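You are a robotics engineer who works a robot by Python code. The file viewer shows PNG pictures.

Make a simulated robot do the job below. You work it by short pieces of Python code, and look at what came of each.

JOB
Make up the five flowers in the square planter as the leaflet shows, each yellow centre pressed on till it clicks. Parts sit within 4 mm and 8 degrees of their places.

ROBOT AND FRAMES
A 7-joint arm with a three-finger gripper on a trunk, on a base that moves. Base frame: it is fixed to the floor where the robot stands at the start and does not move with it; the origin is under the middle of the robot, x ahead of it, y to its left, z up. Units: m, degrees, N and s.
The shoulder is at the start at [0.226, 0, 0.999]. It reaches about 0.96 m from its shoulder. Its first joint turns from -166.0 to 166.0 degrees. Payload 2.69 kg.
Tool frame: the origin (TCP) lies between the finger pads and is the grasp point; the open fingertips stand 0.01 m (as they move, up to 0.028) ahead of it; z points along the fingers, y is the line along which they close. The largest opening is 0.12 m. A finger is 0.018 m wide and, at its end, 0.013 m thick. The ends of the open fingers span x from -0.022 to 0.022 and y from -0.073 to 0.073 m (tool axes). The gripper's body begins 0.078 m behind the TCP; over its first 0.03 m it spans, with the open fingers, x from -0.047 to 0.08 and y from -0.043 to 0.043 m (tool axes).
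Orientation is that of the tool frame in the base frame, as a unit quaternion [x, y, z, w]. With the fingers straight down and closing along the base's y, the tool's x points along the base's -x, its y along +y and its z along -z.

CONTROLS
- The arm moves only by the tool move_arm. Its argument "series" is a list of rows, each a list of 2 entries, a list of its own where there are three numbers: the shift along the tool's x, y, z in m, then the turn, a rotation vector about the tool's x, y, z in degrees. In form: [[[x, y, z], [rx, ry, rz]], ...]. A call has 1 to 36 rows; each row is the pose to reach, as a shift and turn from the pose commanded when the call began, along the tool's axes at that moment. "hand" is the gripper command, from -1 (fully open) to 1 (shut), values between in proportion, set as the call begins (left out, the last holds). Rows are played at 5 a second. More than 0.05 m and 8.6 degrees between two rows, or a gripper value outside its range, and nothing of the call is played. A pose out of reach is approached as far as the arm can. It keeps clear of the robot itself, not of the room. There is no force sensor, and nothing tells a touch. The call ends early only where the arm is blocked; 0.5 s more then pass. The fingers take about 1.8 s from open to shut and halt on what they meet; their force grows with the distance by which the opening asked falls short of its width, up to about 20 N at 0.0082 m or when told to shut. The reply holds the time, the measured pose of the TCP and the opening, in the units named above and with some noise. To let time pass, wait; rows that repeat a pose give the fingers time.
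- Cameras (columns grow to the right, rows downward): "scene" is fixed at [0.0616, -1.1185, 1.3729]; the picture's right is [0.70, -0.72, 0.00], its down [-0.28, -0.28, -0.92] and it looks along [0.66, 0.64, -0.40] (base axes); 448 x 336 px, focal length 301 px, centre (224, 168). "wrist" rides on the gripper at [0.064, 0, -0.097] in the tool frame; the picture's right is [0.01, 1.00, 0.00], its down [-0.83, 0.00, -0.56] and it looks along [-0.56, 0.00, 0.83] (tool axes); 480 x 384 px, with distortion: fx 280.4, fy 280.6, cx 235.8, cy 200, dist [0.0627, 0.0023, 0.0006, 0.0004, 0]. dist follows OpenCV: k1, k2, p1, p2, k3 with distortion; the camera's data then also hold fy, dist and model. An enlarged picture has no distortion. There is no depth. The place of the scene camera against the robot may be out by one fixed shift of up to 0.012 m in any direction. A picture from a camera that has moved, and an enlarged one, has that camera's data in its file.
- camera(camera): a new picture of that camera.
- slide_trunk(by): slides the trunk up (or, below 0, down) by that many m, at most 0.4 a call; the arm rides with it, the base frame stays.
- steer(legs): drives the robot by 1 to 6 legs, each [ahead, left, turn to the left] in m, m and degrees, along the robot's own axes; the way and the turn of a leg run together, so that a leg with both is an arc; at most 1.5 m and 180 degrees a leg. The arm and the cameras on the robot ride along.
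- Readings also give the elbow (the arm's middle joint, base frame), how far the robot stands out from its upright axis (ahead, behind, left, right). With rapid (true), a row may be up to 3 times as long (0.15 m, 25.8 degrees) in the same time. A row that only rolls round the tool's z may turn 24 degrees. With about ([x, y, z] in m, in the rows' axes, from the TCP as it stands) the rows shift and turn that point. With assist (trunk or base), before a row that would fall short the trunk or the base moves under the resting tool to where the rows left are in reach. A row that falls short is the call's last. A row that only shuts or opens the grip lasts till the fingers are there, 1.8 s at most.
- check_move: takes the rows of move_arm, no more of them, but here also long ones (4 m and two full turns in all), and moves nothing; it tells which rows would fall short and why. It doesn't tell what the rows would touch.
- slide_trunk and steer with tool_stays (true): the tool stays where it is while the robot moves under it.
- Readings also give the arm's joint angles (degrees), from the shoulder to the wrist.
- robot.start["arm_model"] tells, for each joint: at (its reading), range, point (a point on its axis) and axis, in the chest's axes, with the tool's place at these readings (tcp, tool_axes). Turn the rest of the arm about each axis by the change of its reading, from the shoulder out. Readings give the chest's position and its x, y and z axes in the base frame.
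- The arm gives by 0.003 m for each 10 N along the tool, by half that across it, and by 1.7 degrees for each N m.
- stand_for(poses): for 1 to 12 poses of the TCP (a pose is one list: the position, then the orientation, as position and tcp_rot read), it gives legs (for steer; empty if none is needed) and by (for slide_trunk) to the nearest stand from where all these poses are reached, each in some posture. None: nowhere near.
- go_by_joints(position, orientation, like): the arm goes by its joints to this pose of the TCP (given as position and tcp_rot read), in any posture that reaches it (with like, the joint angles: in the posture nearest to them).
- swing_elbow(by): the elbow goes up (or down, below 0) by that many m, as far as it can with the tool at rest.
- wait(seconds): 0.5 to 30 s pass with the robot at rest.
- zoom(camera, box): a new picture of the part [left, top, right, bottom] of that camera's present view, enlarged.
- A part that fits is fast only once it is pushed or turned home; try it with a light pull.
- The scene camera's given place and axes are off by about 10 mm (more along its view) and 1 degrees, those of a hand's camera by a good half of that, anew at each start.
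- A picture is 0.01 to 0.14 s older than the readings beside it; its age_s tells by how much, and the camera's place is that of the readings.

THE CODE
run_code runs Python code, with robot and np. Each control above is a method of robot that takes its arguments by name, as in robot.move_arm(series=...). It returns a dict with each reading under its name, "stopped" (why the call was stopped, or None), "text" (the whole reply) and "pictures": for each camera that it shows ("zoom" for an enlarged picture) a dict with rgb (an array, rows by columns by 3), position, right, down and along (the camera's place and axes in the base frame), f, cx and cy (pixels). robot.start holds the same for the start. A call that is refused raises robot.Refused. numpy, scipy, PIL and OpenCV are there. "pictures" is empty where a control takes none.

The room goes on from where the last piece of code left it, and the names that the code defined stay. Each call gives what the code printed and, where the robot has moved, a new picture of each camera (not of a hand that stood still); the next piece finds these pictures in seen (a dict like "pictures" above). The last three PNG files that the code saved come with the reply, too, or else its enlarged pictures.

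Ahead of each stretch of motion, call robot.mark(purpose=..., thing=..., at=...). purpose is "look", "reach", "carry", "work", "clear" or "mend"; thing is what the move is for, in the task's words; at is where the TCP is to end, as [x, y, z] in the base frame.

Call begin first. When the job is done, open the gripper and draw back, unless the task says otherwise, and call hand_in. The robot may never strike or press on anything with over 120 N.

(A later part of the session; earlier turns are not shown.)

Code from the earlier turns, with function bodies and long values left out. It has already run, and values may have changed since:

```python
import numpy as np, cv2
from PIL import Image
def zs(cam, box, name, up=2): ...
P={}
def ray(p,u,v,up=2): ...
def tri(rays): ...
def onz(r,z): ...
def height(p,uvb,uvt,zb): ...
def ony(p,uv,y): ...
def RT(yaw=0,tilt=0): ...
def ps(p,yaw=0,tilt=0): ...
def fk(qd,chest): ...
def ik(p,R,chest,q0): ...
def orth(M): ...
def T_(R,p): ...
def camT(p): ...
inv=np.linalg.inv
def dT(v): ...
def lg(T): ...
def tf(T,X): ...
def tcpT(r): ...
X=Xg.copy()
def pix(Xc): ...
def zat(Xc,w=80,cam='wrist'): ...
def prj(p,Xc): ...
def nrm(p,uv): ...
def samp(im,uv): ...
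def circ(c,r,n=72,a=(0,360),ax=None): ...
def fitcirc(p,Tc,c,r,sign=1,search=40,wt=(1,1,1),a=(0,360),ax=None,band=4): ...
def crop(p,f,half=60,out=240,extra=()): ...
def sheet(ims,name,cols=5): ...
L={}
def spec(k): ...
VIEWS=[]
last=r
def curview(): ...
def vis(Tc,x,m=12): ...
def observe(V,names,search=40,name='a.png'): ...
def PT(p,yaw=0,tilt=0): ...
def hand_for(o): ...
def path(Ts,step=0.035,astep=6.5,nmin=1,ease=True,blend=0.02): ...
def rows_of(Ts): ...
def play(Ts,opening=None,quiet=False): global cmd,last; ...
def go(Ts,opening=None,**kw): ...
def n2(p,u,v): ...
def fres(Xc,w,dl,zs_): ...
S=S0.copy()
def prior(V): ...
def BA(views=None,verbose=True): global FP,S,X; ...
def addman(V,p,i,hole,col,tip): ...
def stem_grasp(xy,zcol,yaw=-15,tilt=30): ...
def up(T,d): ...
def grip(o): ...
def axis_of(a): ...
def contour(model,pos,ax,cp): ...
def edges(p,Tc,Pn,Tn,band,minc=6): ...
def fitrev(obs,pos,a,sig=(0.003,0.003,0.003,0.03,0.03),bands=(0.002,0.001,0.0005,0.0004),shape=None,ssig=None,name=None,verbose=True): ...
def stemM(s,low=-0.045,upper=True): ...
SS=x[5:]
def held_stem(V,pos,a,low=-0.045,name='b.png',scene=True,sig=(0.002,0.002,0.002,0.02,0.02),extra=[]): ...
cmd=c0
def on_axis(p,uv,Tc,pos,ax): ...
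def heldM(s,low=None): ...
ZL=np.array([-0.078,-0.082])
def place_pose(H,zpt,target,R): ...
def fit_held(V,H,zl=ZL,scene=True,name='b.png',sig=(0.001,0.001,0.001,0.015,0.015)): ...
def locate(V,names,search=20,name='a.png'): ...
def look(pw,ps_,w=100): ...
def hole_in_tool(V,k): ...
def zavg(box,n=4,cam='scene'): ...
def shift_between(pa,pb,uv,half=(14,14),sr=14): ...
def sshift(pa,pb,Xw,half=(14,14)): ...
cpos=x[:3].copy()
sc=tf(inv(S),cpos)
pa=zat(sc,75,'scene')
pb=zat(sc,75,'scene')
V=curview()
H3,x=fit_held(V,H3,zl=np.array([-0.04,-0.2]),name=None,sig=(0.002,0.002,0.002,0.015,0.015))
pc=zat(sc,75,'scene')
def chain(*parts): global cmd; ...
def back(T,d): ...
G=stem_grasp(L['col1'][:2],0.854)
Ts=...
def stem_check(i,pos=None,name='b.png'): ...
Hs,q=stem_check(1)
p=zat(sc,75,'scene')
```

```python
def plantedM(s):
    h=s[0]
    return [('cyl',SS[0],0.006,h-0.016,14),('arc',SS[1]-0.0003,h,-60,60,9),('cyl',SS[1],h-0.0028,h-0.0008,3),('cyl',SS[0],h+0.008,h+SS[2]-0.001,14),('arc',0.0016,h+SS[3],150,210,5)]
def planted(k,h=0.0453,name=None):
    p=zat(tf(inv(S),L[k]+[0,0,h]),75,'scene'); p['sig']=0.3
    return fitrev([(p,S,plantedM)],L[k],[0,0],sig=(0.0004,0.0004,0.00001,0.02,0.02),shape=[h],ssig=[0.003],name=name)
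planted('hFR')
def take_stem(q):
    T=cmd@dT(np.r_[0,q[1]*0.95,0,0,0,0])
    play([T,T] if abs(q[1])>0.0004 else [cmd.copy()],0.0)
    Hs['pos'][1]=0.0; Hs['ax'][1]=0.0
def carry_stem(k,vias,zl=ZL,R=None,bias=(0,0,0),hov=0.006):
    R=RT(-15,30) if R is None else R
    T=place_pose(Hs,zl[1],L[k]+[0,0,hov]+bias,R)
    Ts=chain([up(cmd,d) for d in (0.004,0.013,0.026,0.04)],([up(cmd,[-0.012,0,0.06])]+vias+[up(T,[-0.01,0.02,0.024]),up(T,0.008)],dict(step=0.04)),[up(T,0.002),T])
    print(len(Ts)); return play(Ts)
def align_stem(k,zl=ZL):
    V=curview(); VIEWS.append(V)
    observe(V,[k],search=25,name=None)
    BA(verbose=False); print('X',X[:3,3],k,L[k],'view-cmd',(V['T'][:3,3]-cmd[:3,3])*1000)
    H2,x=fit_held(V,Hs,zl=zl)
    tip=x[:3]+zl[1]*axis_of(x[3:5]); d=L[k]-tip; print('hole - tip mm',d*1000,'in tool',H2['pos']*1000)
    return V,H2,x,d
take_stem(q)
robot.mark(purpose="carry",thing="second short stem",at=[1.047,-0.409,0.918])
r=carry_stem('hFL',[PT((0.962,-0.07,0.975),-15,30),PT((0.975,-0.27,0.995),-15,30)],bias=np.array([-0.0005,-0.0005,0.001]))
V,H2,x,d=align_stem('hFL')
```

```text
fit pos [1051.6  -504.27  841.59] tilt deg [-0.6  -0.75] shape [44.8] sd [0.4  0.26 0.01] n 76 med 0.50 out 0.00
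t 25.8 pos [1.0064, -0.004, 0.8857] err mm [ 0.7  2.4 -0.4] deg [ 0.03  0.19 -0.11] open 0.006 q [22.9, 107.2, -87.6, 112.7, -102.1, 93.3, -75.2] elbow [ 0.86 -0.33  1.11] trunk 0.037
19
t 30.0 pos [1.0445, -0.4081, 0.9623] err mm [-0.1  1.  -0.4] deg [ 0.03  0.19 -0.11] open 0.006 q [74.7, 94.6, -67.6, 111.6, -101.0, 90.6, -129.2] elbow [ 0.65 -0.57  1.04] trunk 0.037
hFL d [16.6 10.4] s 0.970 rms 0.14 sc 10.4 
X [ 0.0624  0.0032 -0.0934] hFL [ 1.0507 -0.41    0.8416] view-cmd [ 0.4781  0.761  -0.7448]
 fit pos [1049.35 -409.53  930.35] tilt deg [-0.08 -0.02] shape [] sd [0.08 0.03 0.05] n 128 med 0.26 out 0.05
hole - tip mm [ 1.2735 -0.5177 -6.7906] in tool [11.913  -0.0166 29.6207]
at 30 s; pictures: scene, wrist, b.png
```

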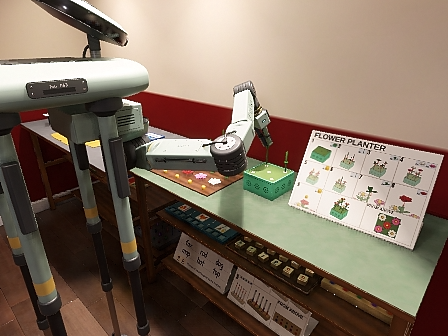

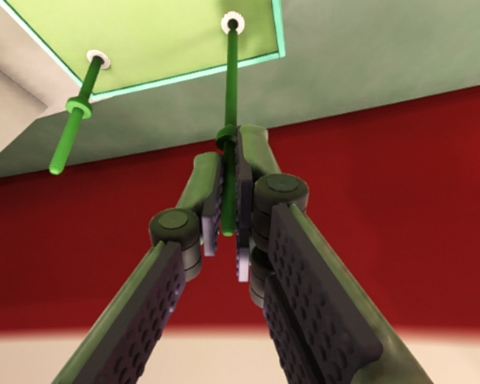

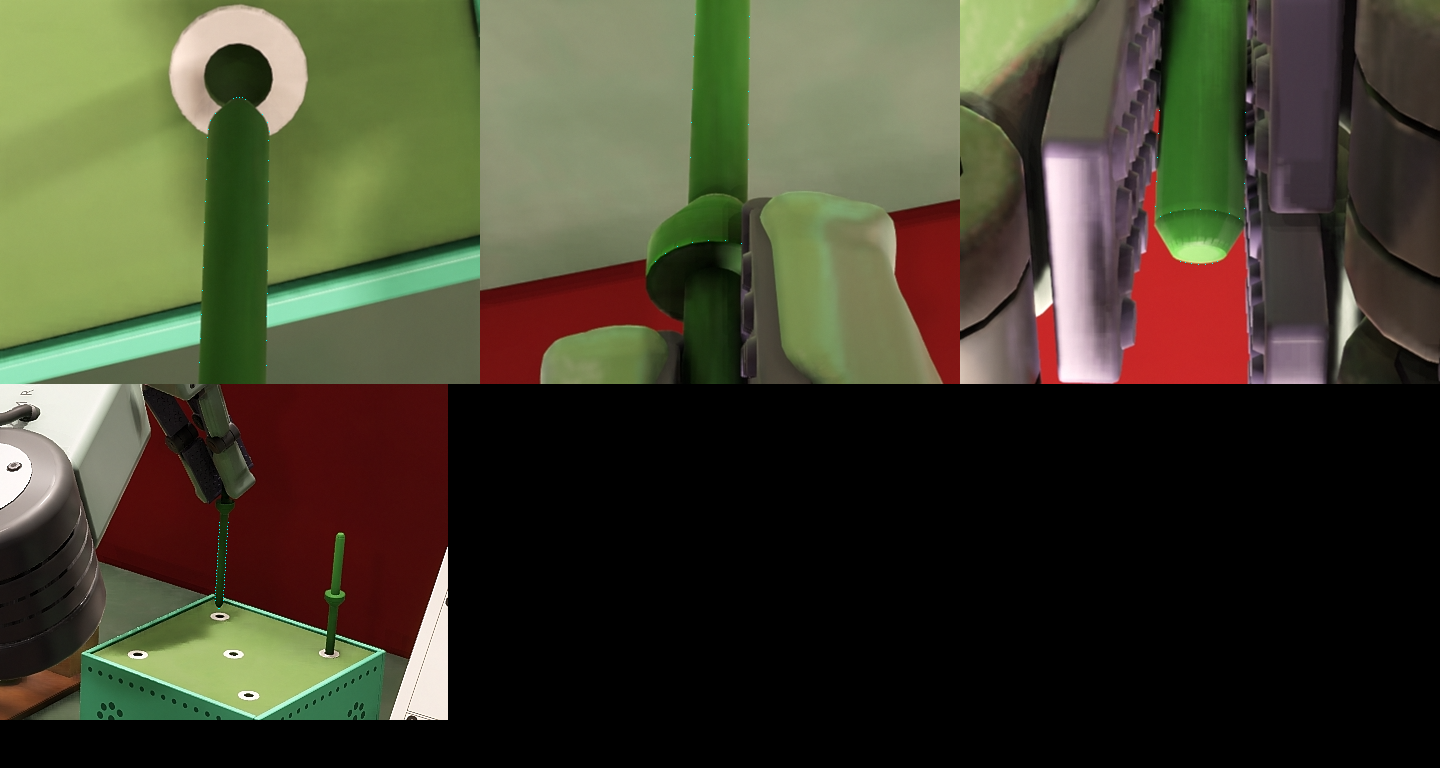

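```python
def insert_stem(k,d,depth=0.0367,over=0.0008,hcol=0.0453):
    c0=up(cmd,[d[0]*0.9,d[1]*0.9,0]); h=-d[2]; tot=h+depth+over
    zs_=[0.0005,h*0.6,h+0.002,h+0.009,h+0.019,h+0.029,tot-0.003,tot]
    play([up(c0,-z) for z in zs_])
    V=curview(); V['T']=prior(V)
    H3,x=fit_held(V,H2,zl=np.array([-min(hcol-0.005,0.1),-0.2]),name=None,sig=(0.002,0.002,0.002,0.015,0.015))
    print('collar above hole',(x[:3]-L[k])*1000,'in tool',H3['pos']*1000); hole_in_tool(V,k)
    look(L[k],L[k]+[0,0,0.04],80)
insert_stem('hFL',d)
```

```text
t 31.9 pos [1.0444, -0.4084, 0.9186] err mm [-1.4  1.2  0.2] deg [-0.1   0.09 -0.13] open 0.006 q [75.9, 91.5, -72.1, 114.5, -105.2, 87.5, -127.8] elbow [ 0.64 -0.57  1.02] trunk 0.037
 fit pos [1049.79 -410.1   886.69] tilt deg [ 0.12 -0.01] shape [] sd [0.13 0.04 0.13] n 156 med 0.21 out 0.06
collar above hole [-0.9448 -0.0853 45.1298] in tool [12.0845 -0.0145 29.63  ]
hole seen at [-0.19 -0.63 -0.48] 0.985 0.3
at 32 s; pictures: scene, wrist, c.png
```

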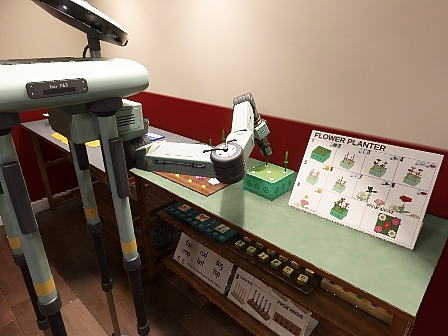

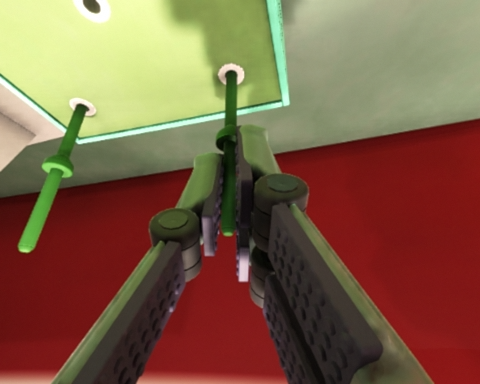

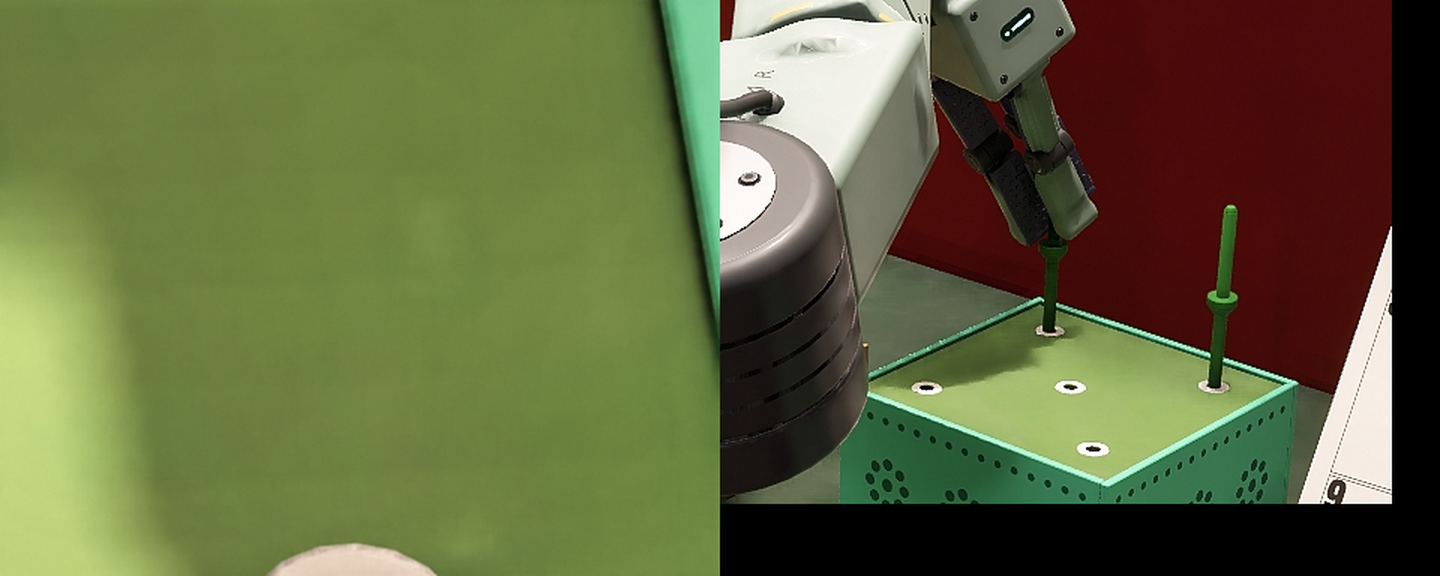

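```python
def next_stem(prev,nxt,G,vias):
    robot.mark(purpose="clear",thing=prev,at=back(cmd,0.05)[:3,3].tolist())
    play([up(cmd,0.0008)],0.03)
    robot.mark(purpose="reach",thing=nxt,at=G[:3,3].tolist())
    Ts=chain(([back(cmd,0.05)]+vias+[up(back(G,0.045),[-0.012,0,0]),back(G,0.012)],dict(step=0.04)),[back(G,0.004),G])
    print(len(Ts)); return play(Ts)
G=up(stem_grasp(L['col2'][:2],0.854),[-0.0002,-0.0011,0])
r=next_stem("second short stem","third short stem",G,[PT((0.965,-0.31,0.985),-15,30),PT((0.955,-0.16,0.965),-15,30)])
Hs,q=stem_check(2)
planted('hFL',name='a.png')
```

```text
t 32.6 pos [1.0444, -0.4083, 0.9186] err mm [-1.4  1.3 -0.6] deg [-0.1   0.09 -0.13] open 0.0303 q [75.9, 91.5, -72.1, 114.5, -105.2, 87.5, -127.8] elbow [ 0.64 -0.57  1.02] trunk 0.037
15
t 35.9 pos [1.01, -0.0902, 0.8848] err mm [-1.3  0.3 -1.2] deg [-0.1   0.09 -0.13] open 0.0303 q [37.0, 105.2, -83.9, 120.1, -103.4, 92.2, -81.3] elbow [ 0.82 -0.41  1.1 ] trunk 0.037
 fit pos [1016.33  -91.16  853.4 ] tilt deg [ 0.09 -0.1 ] shape [] sd [0.2  0.06 0.18] n 122 med 0.13 out 0.03
crossing in tool [-0.8542  0.6152  9.7408]
 fit pos [1050.48 -409.8   841.56] tilt deg [0.4  0.43] shape [45.1] sd [0.56 0.41 0.01] n 76 med 0.44 out 0.01
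at 36 s; pictures: scene, wrist, b.png, a.png
```

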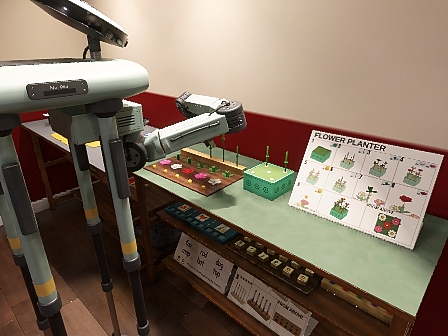

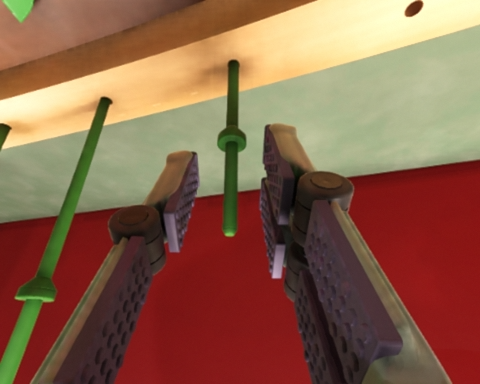

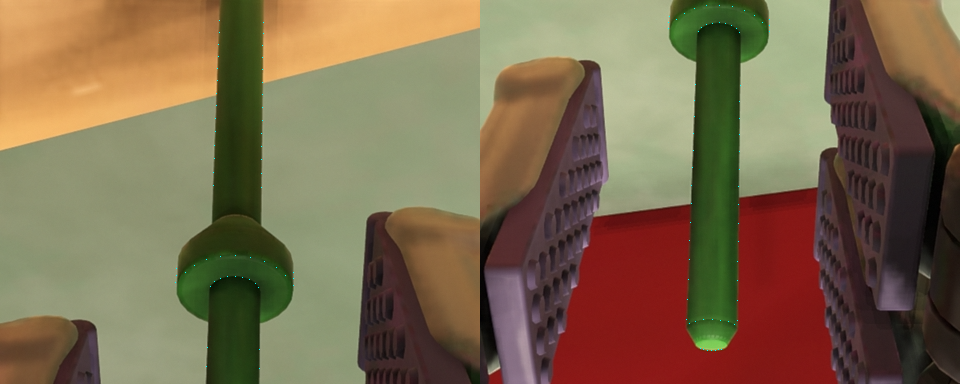

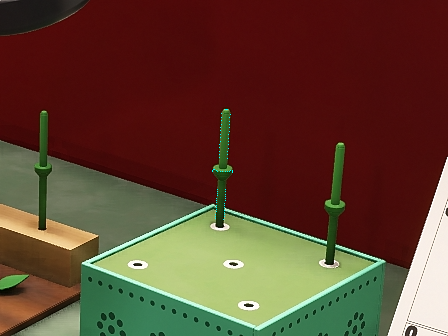

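```python
take_stem(q*0)
robot.mark(purpose="carry",thing="third short stem",at=[0.954,-0.504,0.918])
r=carry_stem('hNR',[PT((0.962,-0.12,0.975),-15,30),PT((0.952,-0.3,0.995),-15,30)],bias=np.array([0.0003,-0.0007,0.0005]))
V,H2,x,d=align_stem('hNR')
```

```text
t 36.9 pos [1.0123, -0.0904, 0.8845] err mm [ 1.   0.1 -1.5] deg [-0.1   0.09 -0.13] open 0.0057 q [37.1, 105.2, -83.9, 120.1, -103.5, 92.1, -81.5] elbow [ 0.82 -0.41  1.1 ] trunk 0.037
19
t 40.9 pos [0.9523, -0.5042, 0.9616] err mm [-0.4 -0.  -0.5] deg [-0.1   0.09 -0.13] open 0.0057 q [93.6, 90.2, -63.0, 118.2, -96.1, 90.5, -141.7] elbow [ 0.53 -0.59  1.02] trunk 0.037
hNR d [-9.9 -6.8] s 0.977 rms 0.15 sc 10.7 
X [ 0.0624  0.0032 -0.0932] hNR [ 0.9577 -0.5052  0.8411] view-cmd [ 0.3598  0.3097 -0.2623]
 fit pos [ 956.27 -504.68  930.28] tilt deg [-0.49 -0.27] shape [] sd [0.08 0.03 0.06] n 128 med 0.38 out 0.12
hole - tip mm [ 0.7608 -0.92   -7.1914] in tool [12.895   0.1231 28.9924]
at 41 s; pictures: scene, wrist, b.png
```

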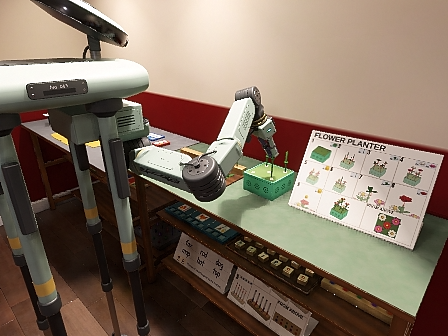

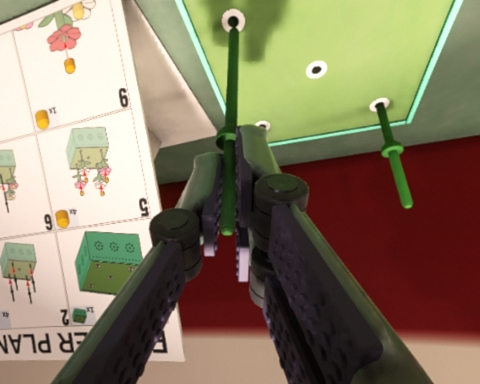

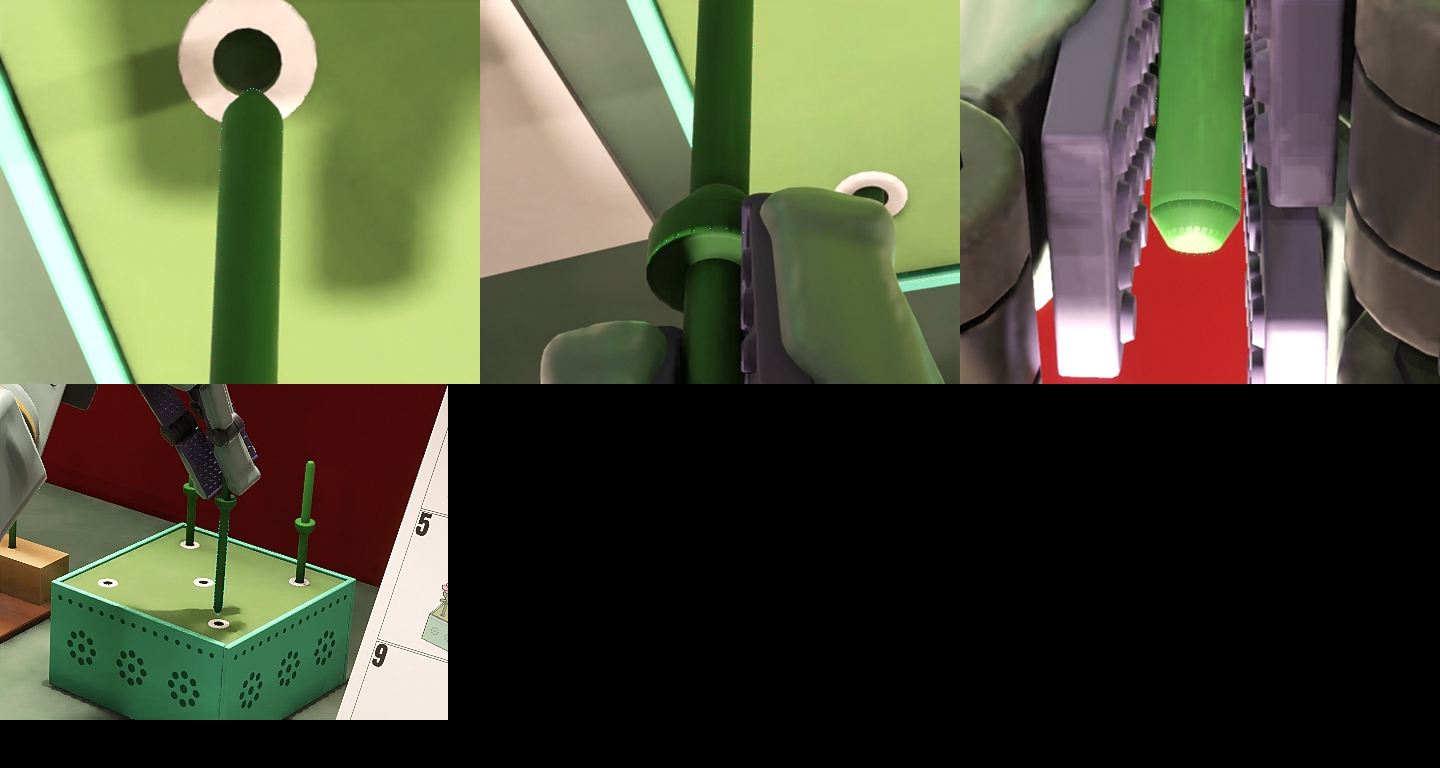

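```python
observe(V,['hC'],search=25,name=None)
def look(pw,ps_,w=100):
    Tc=tcpT(last)@X
    a=zat(tf(inv(Tc),pw),w)['rgb']; b=zat(tf(inv(S),ps_),75,'scene')['rgb']
    sheet([a,b],'c.png'); Image.open('c.png').resize((1440,576),Image.LANCZOS).save('c.png')
insert_stem('hNR',d)
```

```text
hC d [-1.3 -1.8] s 0.964 rms 0.14 sc 12.2 
t 42.8 pos [0.954, -0.5036, 0.9187] err mm [0.6 1.4 1.3] deg [-0.16 -0.15 -0.03] open 0.0057 q [95.0, 86.7, -67.9, 121.0, -100.9, 87.5, -141.2] elbow [ 0.53 -0.6   0.99] trunk 0.037
 fit pos [ 957.59 -505.52  886.14] tilt deg [ 0.53 -0.2 ] shape [] sd [0.14 0.05 0.13] n 156 med 0.33 out 0.09
collar above hole [-0.1407 -0.3059 45.0419] in tool [12.9096  0.0719 29.3793]
hole seen at [-0.21 -0.69 -0.65] 0.982 0.35
at 43 s; pictures: scene, wrist, c.png
```

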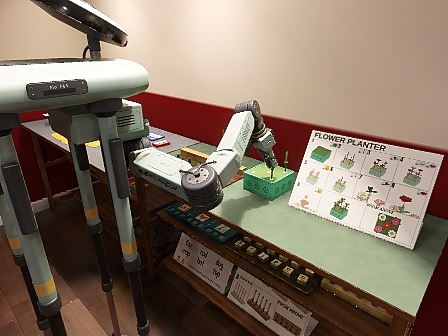

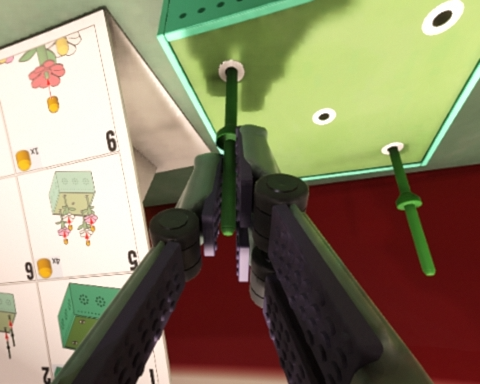

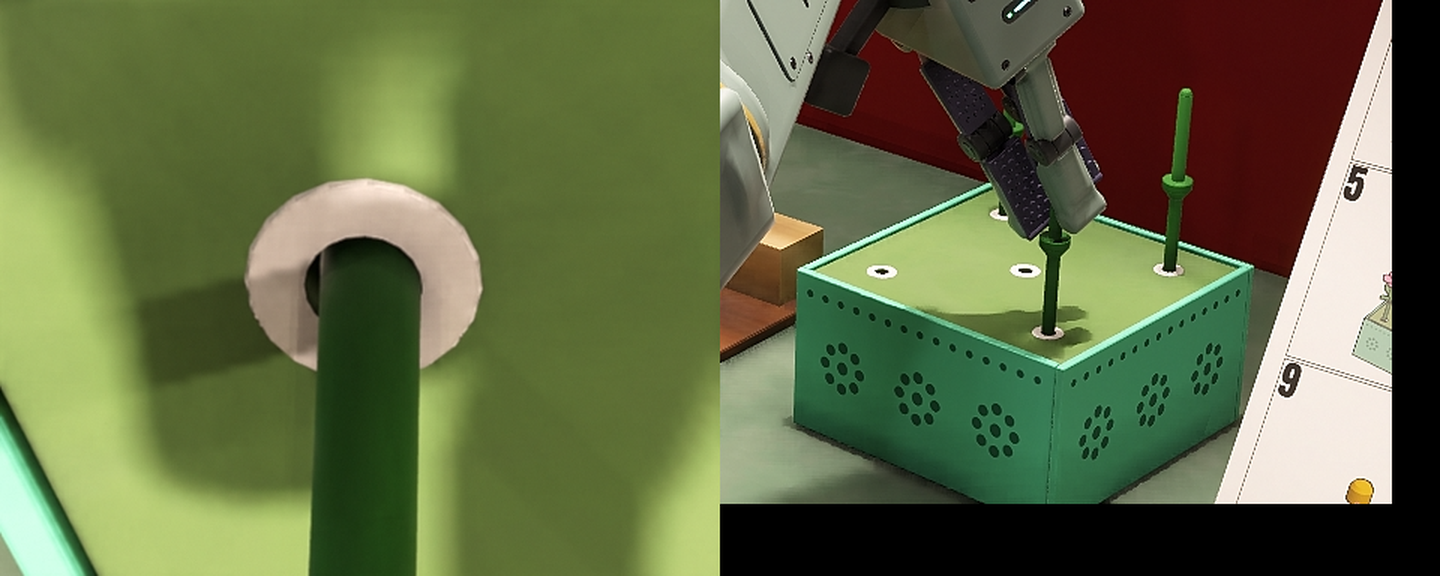

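```python
V=curview(); VIEWS.append(V); observe(V,['hC','hNL'],search=25,name=None); BA(verbose=False)
G=up(stem_grasp(L['bar4'][:2],L['bar4'][2]+0.0525),[0,-0.0007,0.0003])
r=next_stem("third short stem","fourth short stem",G,[PT((0.942,-0.37,0.97),-15,30)])
Hs,q=stem_check(4,L['bar4']+[0,0,0.0525])
planted('hNR',name='a.png')
```

```text
hC d [-13.9   2.5] s 0.964 rms 0.15 sc 12.0 
hNL d [-28.1   9. ] s 0.969 rms 0.21 sc 10.4 
t 43.6 pos [0.9545, -0.5043, 0.9167] err mm [ 1.1  0.7 -1.5] deg [ 0.04  0.07 -0.21] open 0.0301 q [95.0, 86.7, -67.9, 121.0, -100.7, 87.6, -141.2] elbow [ 0.53 -0.6   0.99] trunk 0.037
12
t 46.4 pos [1.0223, -0.2555, 0.8847] err mm [-0.3  2.  -0.2] deg [ 0.04  0.07 -0.21] open 0.0301 q [62.4, 97.7, -79.1, 125.0, -106.7, 88.3, -101.9] elbow [ 0.72 -0.53  1.05] trunk 0.037
 fit pos [1027.3  -258.34  852.69] tilt deg [ 0.28 -0.19] shape [] sd [0.21 0.07 0.19] n 121 med 0.27 out 0.03
crossing in tool [-0.5355 -0.9034  9.1189]
 fit pos [ 958.11 -505.52  840.35] tilt deg [-0.22 -0.66] shape [44.73] sd [0.33 0.24 0.01] n 76 med 0.44 out 0.01
at 46 s; pictures: scene, wrist, b.png, a.png
```

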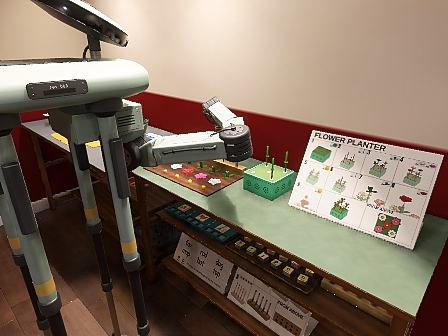

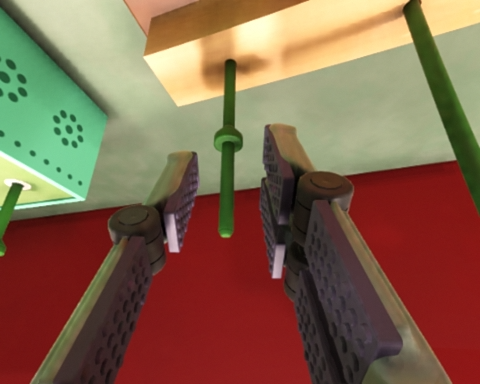

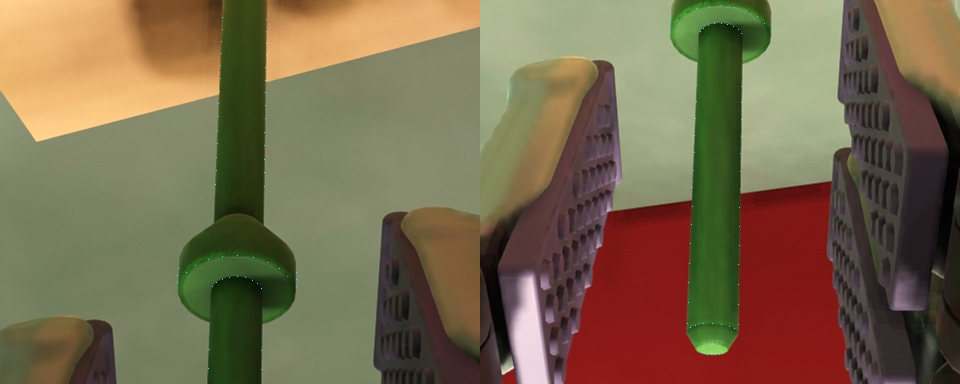

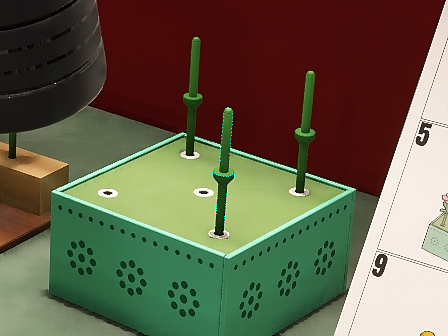

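```python
take_stem(q)
robot.mark(purpose="carry",thing="fourth short stem",at=[0.953,-0.411,0.918])
T=place_pose(Hs,ZL[1],L['hNL']+[0.0005,-0.001,0.0065],RT(-15,30))
Ts=chain([up(cmd,d) for d in (0.004,0.013,0.026,0.04)],([up(cmd,[-0.008,-0.005,0.065]),PT((0.985,-0.32,0.985),-15,30),up(T,[0.004,0.02,0.022]),up(T,0.008)],dict(step=0.04)),[up(T,0.002),T])
r=play(Ts)
V,H2,x,d=align_stem('hNL')
```

```text
t 47.6 pos [1.0212, -0.2566, 0.8837] err mm [-1.1  1.7 -1.2] deg [ 0.04  0.07 -0.21] open 0.0062 q [62.6, 97.7, -79.0, 125.1, -106.7, 88.3, -101.9] elbow [ 0.72 -0.53  1.05] trunk 0.037
t 50.5 pos [0.9531, -0.4107, 0.9593] err mm [-0.2  0.5 -1.1] deg [ 0.04  0.07 -0.21] open 0.0062 q [87.1, 93.6, -63.0, 126.7, -95.5, 92.2, -126.1] elbow [ 0.57 -0.59  1.04] trunk 0.037
hNL d [4.3 8.9] s 0.977 rms 0.13 sc 12.5 
X [ 0.0624  0.0032 -0.0929] hNL [ 0.9571 -0.4113  0.8403] view-cmd [ 0.4036  0.2616 -0.659 ]
 fit pos [ 958.13 -412.06  928.7 ] tilt deg [-0.33 -0.45] shape [] sd [0.07 0.03 0.05] n 127 med 0.25 out 0.03
hole - tip mm [-1.466   0.0781 -6.4086] in tool [11.5546  0.0801 29.2065]
at 51 s; pictures: scene, wrist, b.png
```

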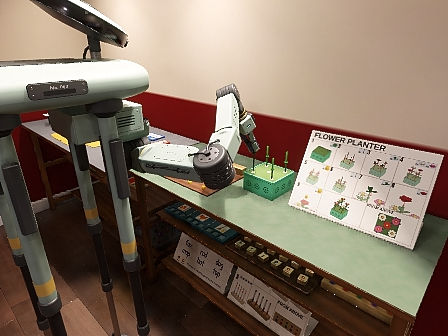

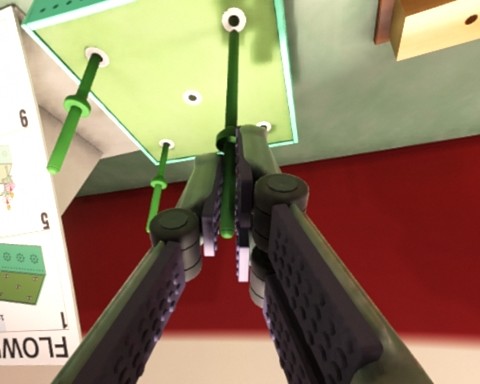

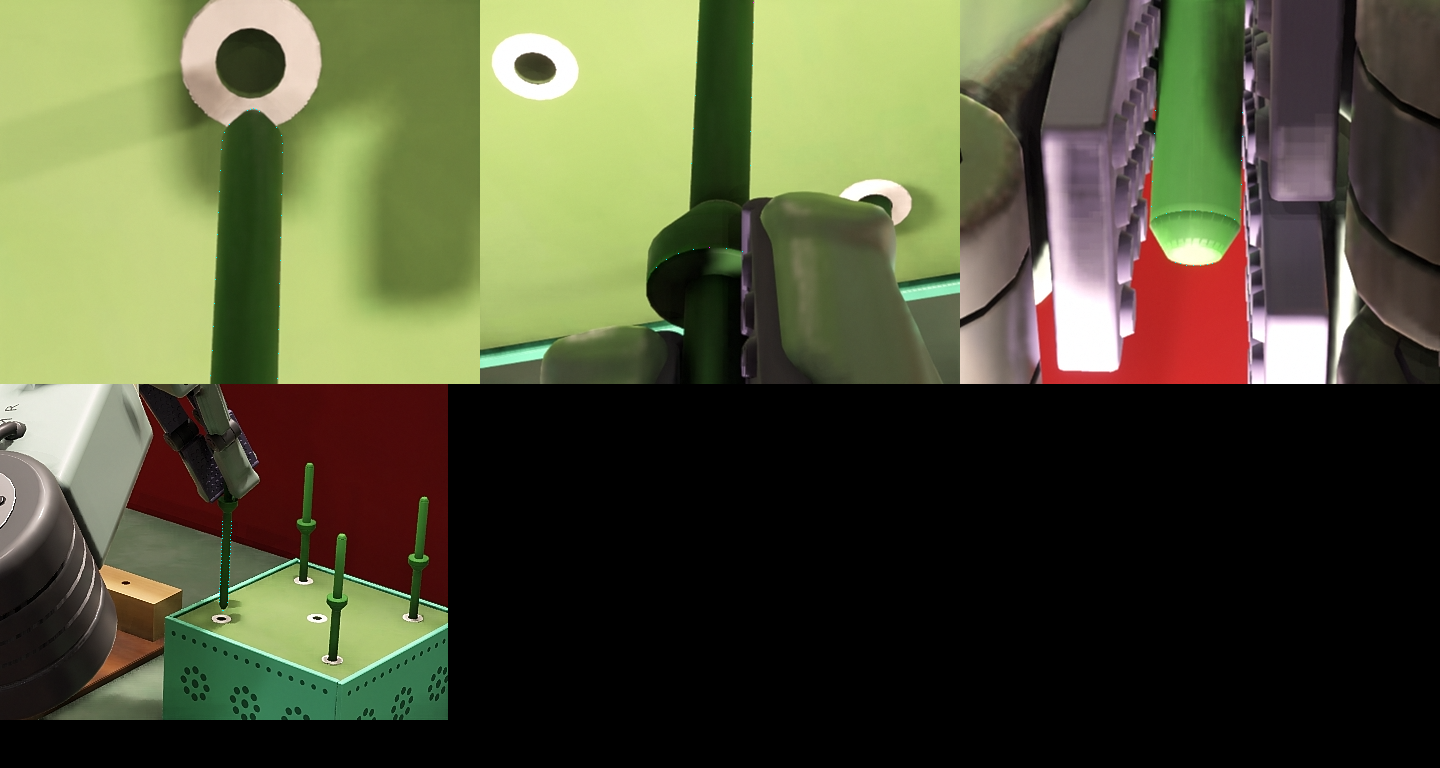

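```python
observe(V,['hC','bar4'] if False else ['hC'],search=25,name=None)
insert_stem('hNL',d)
```

```text
hC d [-0.3  0.1] s 0.971 rms 0.19 sc 12.5 
t 52.3 pos [0.9523, -0.4103, 0.9159] err mm [ 0.3  0.8 -0.6] deg [-0.   -0.06 -0.12] open 0.0062 q [88.7, 90.4, -68.4, 130.0, -100.7, 89.4, -125.0] elbow [ 0.56 -0.59  1.01] trunk 0.037
 fit pos [ 957.   -411.75  885.1 ] tilt deg [ 0.15 -0.54] shape [] sd [0.13 0.04 0.13] n 157 med 0.15 out 0.04
collar above hole [-0.1415 -0.4108 44.8023] in tool [11.6739  0.0781 29.2289]
hole seen at [-0.01 -0.03 -0.86] 0.983 0.49
at 52 s; pictures: scene, wrist, c.png
```

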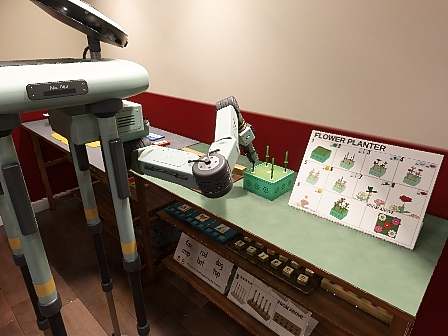

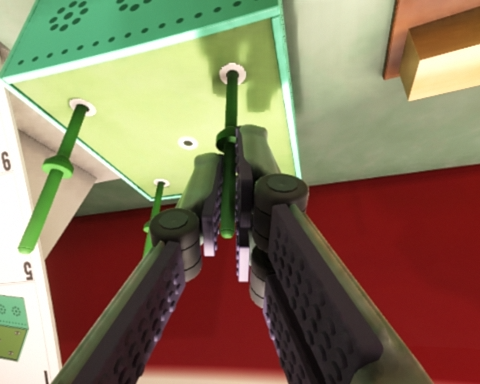

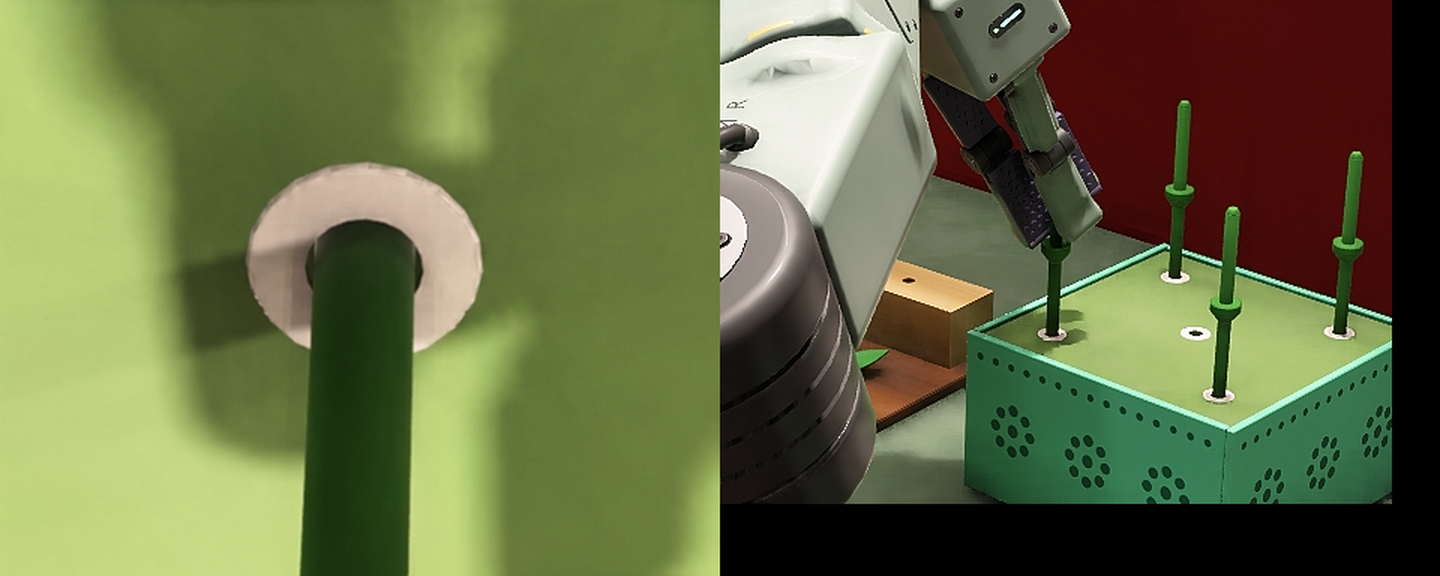

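```python
def wray(p,Tc,u,v):
    d=Tc[:3,:3]@np.r_[n2(p,u,v),1]; return Tc[:3,3].copy(),d/np.linalg.norm(d)
BA()
T0=VIEWS[0]['T']@X
def pol(x,c): d=x-c; return 'r %.1f ang %.1f z %.1f'%(np.hypot(*d[:2])*1000,np.degrees(np.arctan2(d[1],d[0])),d[2]*1000)
for a,b in [((249,520),(537,153)),((423,162),(395,168))]:
    x,e=tri([wray(P['t2'],T0,*a),wray(P['s2'],S,*b)]); print(pol(x,L['slv0']),e)
zl=x[2]
print('third',pol(onz(wray(P['t2'],T0,740,497),zl),L['slv0']))
for i,uvs in {4:[(556,272),(714,287)],3:[(408,212),(553,234)],2:[(268,158),(400,184),(263,212)],1:[(137,108),(256,138),(115,159)]}.items():
    print(i,[pol(onz(wray(P['s3'],S,*uv),zl),L[f'slv{i}']) for uv in uvs])
# sleeve foot, petal tips, centres
print('sleeve foot',on_axis(P['s3'],(624,325),S,L['slv4'],np.array([0,0,1.])))
for a,b in [((711,274),None),((222,229),None),((555,540),None),((376,102),None)]:
    o,d=wray(P['t1'],T0,*a)
    print([pol(onz((o,d),L['ring0'][2]+h),L['ring0']) for h in (0.004,0.008)])
```

```text
view 0 d [-0.1  0.1 -0.1 -0.2 -0.8 -0.2] {}
 view 1 d [ 0.2  0.2 -0.2 -0.4  0.5  0.4] {}
 view 2 d [ 0.3 -0.2  0.4  0.   0.5 -0.3] {}
 view 3 d [ 0.2 -0.3  0.2  0.4  0.1  0.3] {}
 view 4 d [-0.3 -0.  -0.   0.  -0.3 -0. ] {}
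 view 5 d [ 0.2 -0.5  0.   0.4  0.2 -0.2] {}
 view 6 d [-0.4  0.3 -0.3 -0.5 -0.5  0.8] {}
 view 7 d [-0.1  0.4 -0.1 -0.3  0.2  0.5] {}
 view 8 d [-0.  -0.1  0.1 -0.   0.  -0.1] {}
 scene {'col2': (0.1, -1.6)}
cost 15.243887191054721 X [ 0.0624  0.0032 -0.093 ] [ 2.9 -5.1 -5.8] sd [0.2 0.8 1.1 1.7 1.5 1. ] S [  8.7  18.7   3.4  -3.3 -10.2  -3.5] FP [ 8.4744  0.262   9.0058 25.7484]
bar0 [1.0052 0.077  0.8001] [0.8 0.5 1.3]
bar1 [ 1.0111 -0.0071  0.8001] [0.8 0.5 1.3]
bar2 [ 1.0162 -0.0908  0.8001] [0.9 0.6 1.3]
bar3 [ 1.0214 -0.1742  0.8001] [1.  0.6 1.3]
bar4 [ 1.0271 -0.258   0.8001] [0.9 0.4 1.3]
col0 [1.0056 0.0769 0.8526] [0.9 0.4 1.3]
col1 [ 1.0107 -0.0069  0.8527] [0.9 0.5 1.3]
col2 [ 1.0163 -0.0909  0.8527] [0.8 0.6 1.3]
col4 [ 1.0284 -0.2578  0.8514] [1.3 0.5 1.5]
hC [ 1.0047 -0.4579  0.8403] [0.9 0.4 1.3]
hFL [ 1.0513 -0.4104  0.8403] [0.9 0.3 1.3]
hFR [ 1.0522 -0.5045  0.8403] [0.9 0.4 1.3]
hNL [ 0.9571 -0.4113  0.8403] [0.8 0.4 1.3]
hNR [ 0.9581 -0.5055  0.8404] [0.9 0.4 1.3]
ring0 [0.8504 0.067  0.7763] [0.7 0.4 1.3]
ring1 [ 0.8558 -0.0169  0.7763] [0.7 0.4 1.3]
ring2 [ 0.8612 -0.1006  0.7763] [0.8 0.5 1.3]
ring3 [ 0.8664 -0.1844  0.7763] [0.9 0.7 1.3]
ring4 [ 0.8718 -0.2684  0.7763] [1.  0.7 1.3]
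slv0 [0.9353 0.0725 0.7962] [0.7 0.4 1.3]
slv1 [ 0.9407 -0.0114  0.7962] [0.8 0.4 1.3]
slv2 [ 0.9461 -0.0952  0.7962] [0.8 0.5 1.3]
slv3 [ 0.9515 -0.1789  0.7962] [0.8 0.5 1.3]
slv4 [ 0.9569 -0.2627  0.7962] [1.  0.7 1.3]
tip0 [1.0056 0.0769 0.8968] [1.  0.4 1.3]
tip1 [ 1.0108 -0.0068  0.8967] [0.8 0.5 1.2]
tip2 [ 1.0163 -0.0906  0.8967] [0.8 0.6 1.2]
tip4 [ 1.0269 -0.258   0.8968] [1.3 0.5 1.4]
r 36.2 ang -56.3 z -16.8 [0.0001, 0.0001]
r 35.7 ang -176.4 z -16.2 [0.0005, 0.0005]
third r 35.9 ang 65.1 z -16.2
4 ['r 35.4 ang 92.2 z -16.2', 'r 35.9 ang -29.2 z -16.2']
3 ['r 35.4 ang 84.6 z -16.2', 'r 36.1 ang -36.9 z -16.2']
2 ['r 35.1 ang 79.9 z -16.2', 'r 36.0 ang -43.9 z -16.2', 'r 32.9 ang -167.6 z -16.2']
1 ['r 34.5 ang 75.8 z -16.2', 'r 36.6 ang -52.4 z -16.2', 'r 34.2 ang -171.8 z -16.2']
sleeve foot -0.027588082713598323
['r 29.0 ang 107.1 z 4.0', 'r 30.3 ang 110.6 z 8.0']
['r 28.0 ang -118.8 z 4.0', 'r 28.0 ang -123.8 z 8.0']
['r 26.9 ang 15.7 z 4.0', 'r 24.7 ang 19.4 z 8.0']
['r 29.2 ang -168.1 z 4.0', 'r 30.9 ang -170.8 z 8.0']
at 52 s; pictures: none, as the robot has not moved
```

```python
ZT=0.0255  # fingertip ahead of the TCP when nearly shut
def leaf_grasp(i,yaw):
    R=RT(yaw,0); return T_(R,L[f'slv{i}']+[0,0,-0.012+ZT]-0.0006*R[:,1])
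G=leaf_grasp(4,-29)
robot.mark(purpose="clear",thing="fourth short stem",at=back(cmd,0.05)[:3,3].tolist())
play([up(cmd,0.0008)],0.03)
robot.mark(purpose="reach",thing="first leaves",at=G[:3,3].tolist())
Ts=chain(([back(cmd,0.05),PT((0.925,-0.34,0.955),-20,18),up(G,[-0.008,-0.008,0.075]),up(G,0.03)],dict(step=0.035)))
r=play(Ts)
V=curview(); VIEWS.append(V)
observe(V,['slv4','slv3','ring4','ring3'],search=25)
BA(verbose=False); print('X',X[:3,3],L['slv4'],'view-cmd',(V['T'][:3,3]-cmd[:3,3])*1000)
print('sleeve in tool',tf(inv(V['T']),L['slv4'])*1000)
```

```text
t 53.1 pos [0.9525, -0.4089, 0.9158] err mm [ 0.5  2.2 -1.5] deg [-0.1  -0.16 -0.25] open 0.0301 q [88.8, 90.3, -68.5, 130.3, -100.9, 89.3, -124.9] elbow [ 0.56 -0.59  1.01] trunk 0.037
t 55.5 pos [0.9575, -0.2618, 0.8392] err mm [ 0.9  1.4 -0.5] deg [-0.14 -0.08  0.04] open 0.0301 q [62.7, 96.9, -82.8, 116.5, -80.7, 93.4, -96.6] elbow [ 0.72 -0.54  1.05] trunk 0.037
slv4 d [-5.6  4.6] s 1.114 rms 1.38 sc 3.1 REJ
slv3 d [2.3 3.4] s 1.087 rms 0.19 sc 9.2 
X [ 0.0624  0.0032 -0.0924] [ 0.9572 -0.2628  0.7957] view-cmd [ 0.1371  0.9792 -0.1766]
sleeve in tool [-0.6456 -0.1957 43.8832]
at 55 s; pictures: scene, wrist, a.png
```

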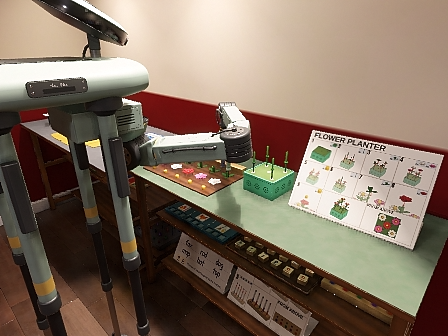

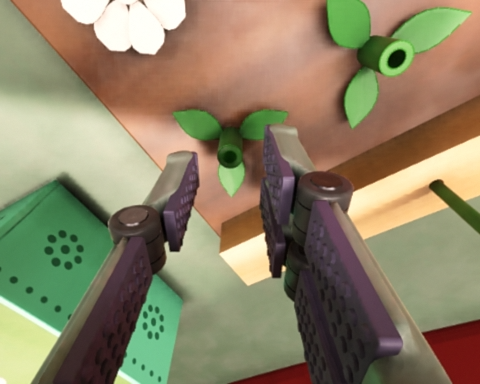

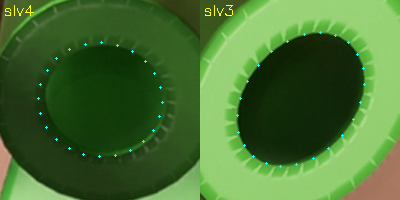

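```python
Tc=V['T']@X
def slvM(s): return [('cyl',s[0],-0.011,-0.001,8),('arc',s[0]-0.0002,0,110,250,12),('arc',s[0]-0.0002,0,-60,60,8),('arc',s[1],0,0,345,18),('arc',s[0],s[2],-35,35,7)]
p4=zat(tf(inv(Tc),L['slv4']-[0,0,0.01]),100); p3=zat(tf(inv(Tc),L['slv3']-[0,0,0.01]),110)
x3=fitrev([(p3,Tc,slvM),(P['s3'],S,slvM)],L['slv3'],[0,0],sig=(0.001,0.001,0.0003,0.003,0.003),bands=(0.001,0.0006,0.0004),shape=[0.0069,0.0036,-0.026],ssig=[0.001]*3)
x4=fitrev([(p4,Tc,slvM)],L['slv4'],[0,0],sig=(0.001,0.001,0.0001,0.003,0.003),bands=(0.001,0.0006,0.0004),shape=[0.0069,0.0036,-0.026],ssig=[0.001]*3,name='a.png')
Image.open('a.png').resize((960,768),Image.LANCZOS).save('a.png')
print(tf(inv(V['T']),x4[:3])*1000)
```

```text
fit pos [ 951.85 -179.06  795.64] tilt deg [-0.14 -0.01] shape [  6.88   3.57 -27.82] sd [0.07 0.07 0.17] n 121 med 0.37 out 0.08
 fit pos [ 957.26 -263.17  795.68] tilt deg [-0.07  0.04] shape [  6.91   3.56 -27.81] sd [0.05 0.04 0.1 ] n 60 med 0.46 out 0.13
[-0.8617 -0.508  43.883 ]
at 55 s; pictures: a.png
```

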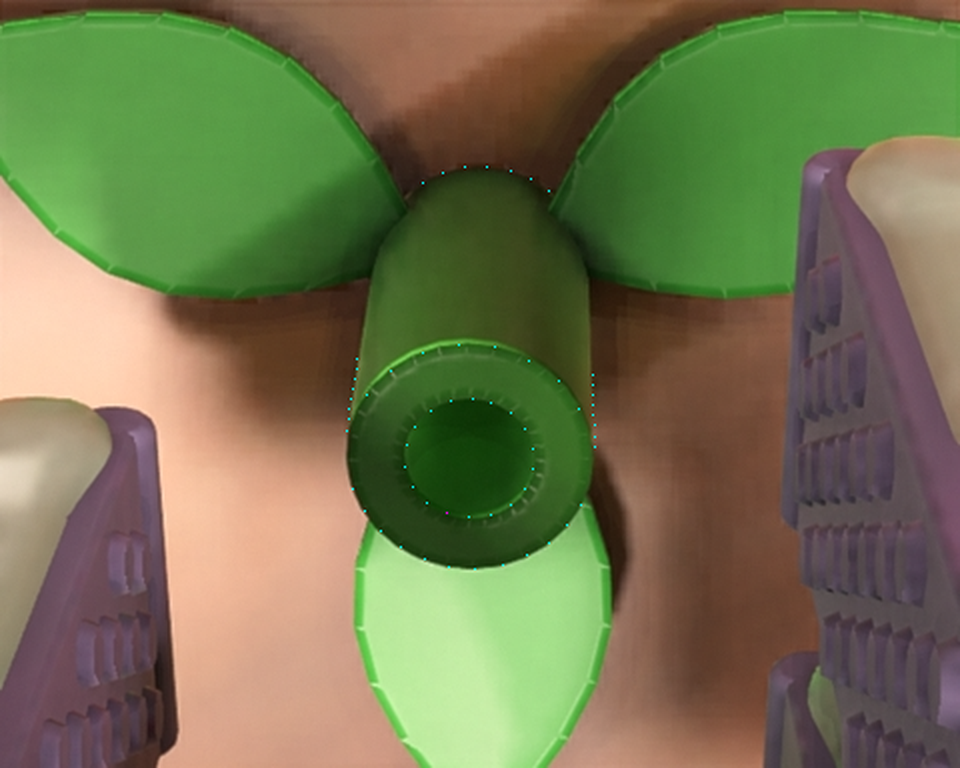

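```python
SL=np.array([0.0069,0.00356,-0.0278])
V['obs']['slv4']=(lambda q:q[:2]/q[2])(tf(inv(Tc),x4[:3]))
e=tf(inv(V['T']),x4[:3])-[0,0.0006,0.0135]
T=cmd@dT(np.r_[e,0,0,0])
r=play([up(T,0.022),up(T,0.01),up(T,0.003),T])
def slv_check(i,name='a.png'):
    V=curview(); Tt=prior(V); Tc=Tt@X; p=zat(tf(inv(Tc),L[f'slv{i}']-[0,0,0.01]),110)
    x=fitrev([(p,Tc,slvM(SL))],L[f'slv{i}'],[0,0],sig=(0.002,0.002,0.0006,0.003,0.003),bands=(0.0025,0.0015,0.0008,0.0004),name=name)
    q=tf(inv(Tt),x[:3]); print('sleeve top in tool',q*1000); return q
q=slv_check(4)
```

```text
t 56.5 pos [0.9563, -0.2633, 0.8087] err mm [-0.5  1.3 -0.7] deg [-0.14 -0.08  0.04] open 0.0301 q [63.0, 94.8, -86.2, 117.3, -84.0, 91.2, -96.6] elbow [ 0.72 -0.53  1.03] trunk 0.037
 fit pos [ 957.37 -262.24  795.62] tilt deg [-0.06  0.03] shape [] sd [0.14 0.09 0.28] n 58 med 0.48 out 0.05
sleeve top in tool [ 0.2558  1.3174 13.2916]
at 57 s; pictures: scene, wrist, a.png
```

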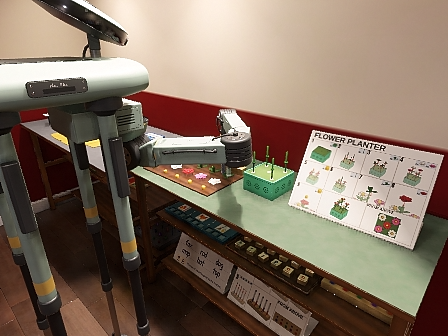

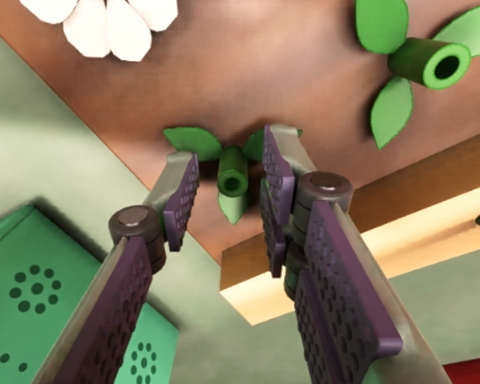

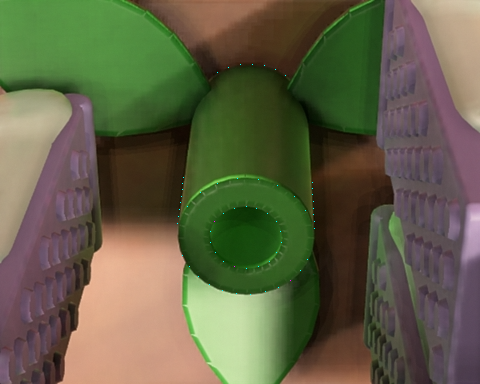

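```python
r=grip(0.003)
V=curview(); Tt=prior(V); Tc=Tt@X
p=zat(tf(inv(X),[0,0,0.022]),110)
def heldslvM(s=SL): return [('cyl',s[0],-0.026,-0.016,5,(-1,)),('arc',s[0]-0.0002,0,140,220,8),('arc',s[0]-0.0002,0,-45,45,8),('arc',s[1],0,0,345,18),('arc',s[0],s[2],-35,35,7)]
x=fitrev([(p,Tc,heldslvM())],tf(Tt,[0,0.0006,q[2]]),[0,0],sig=(0.001,0.001,0.0004,0.02,0.02),bands=(0.001,0.0006,0.0004),name='a.png')
print(tf(inv(Tt),x[:3])*1000)
Image.open('a.png').resize((960,768),Image.LANCZOS).save('a.png')
```

```text
t 57.5 pos [0.9563, -0.2634, 0.8088] err mm [-0.5  1.2 -0.6] deg [-0.14 -0.08  0.04] open 0.0121 q [63.0, 94.8, -86.2, 117.3, -84.0, 91.2, -96.6] elbow [ 0.72 -0.53  1.03] trunk 0.037
 fit pos [ 957.2  -262.85  795.91] tilt deg [0.43 1.33] shape [] sd [0.17 0.11 0.33] n 44 med 0.39 out 0.18
[ 0.141   0.7556 13.0696]
at 58 s; pictures: scene, wrist, a.png
```

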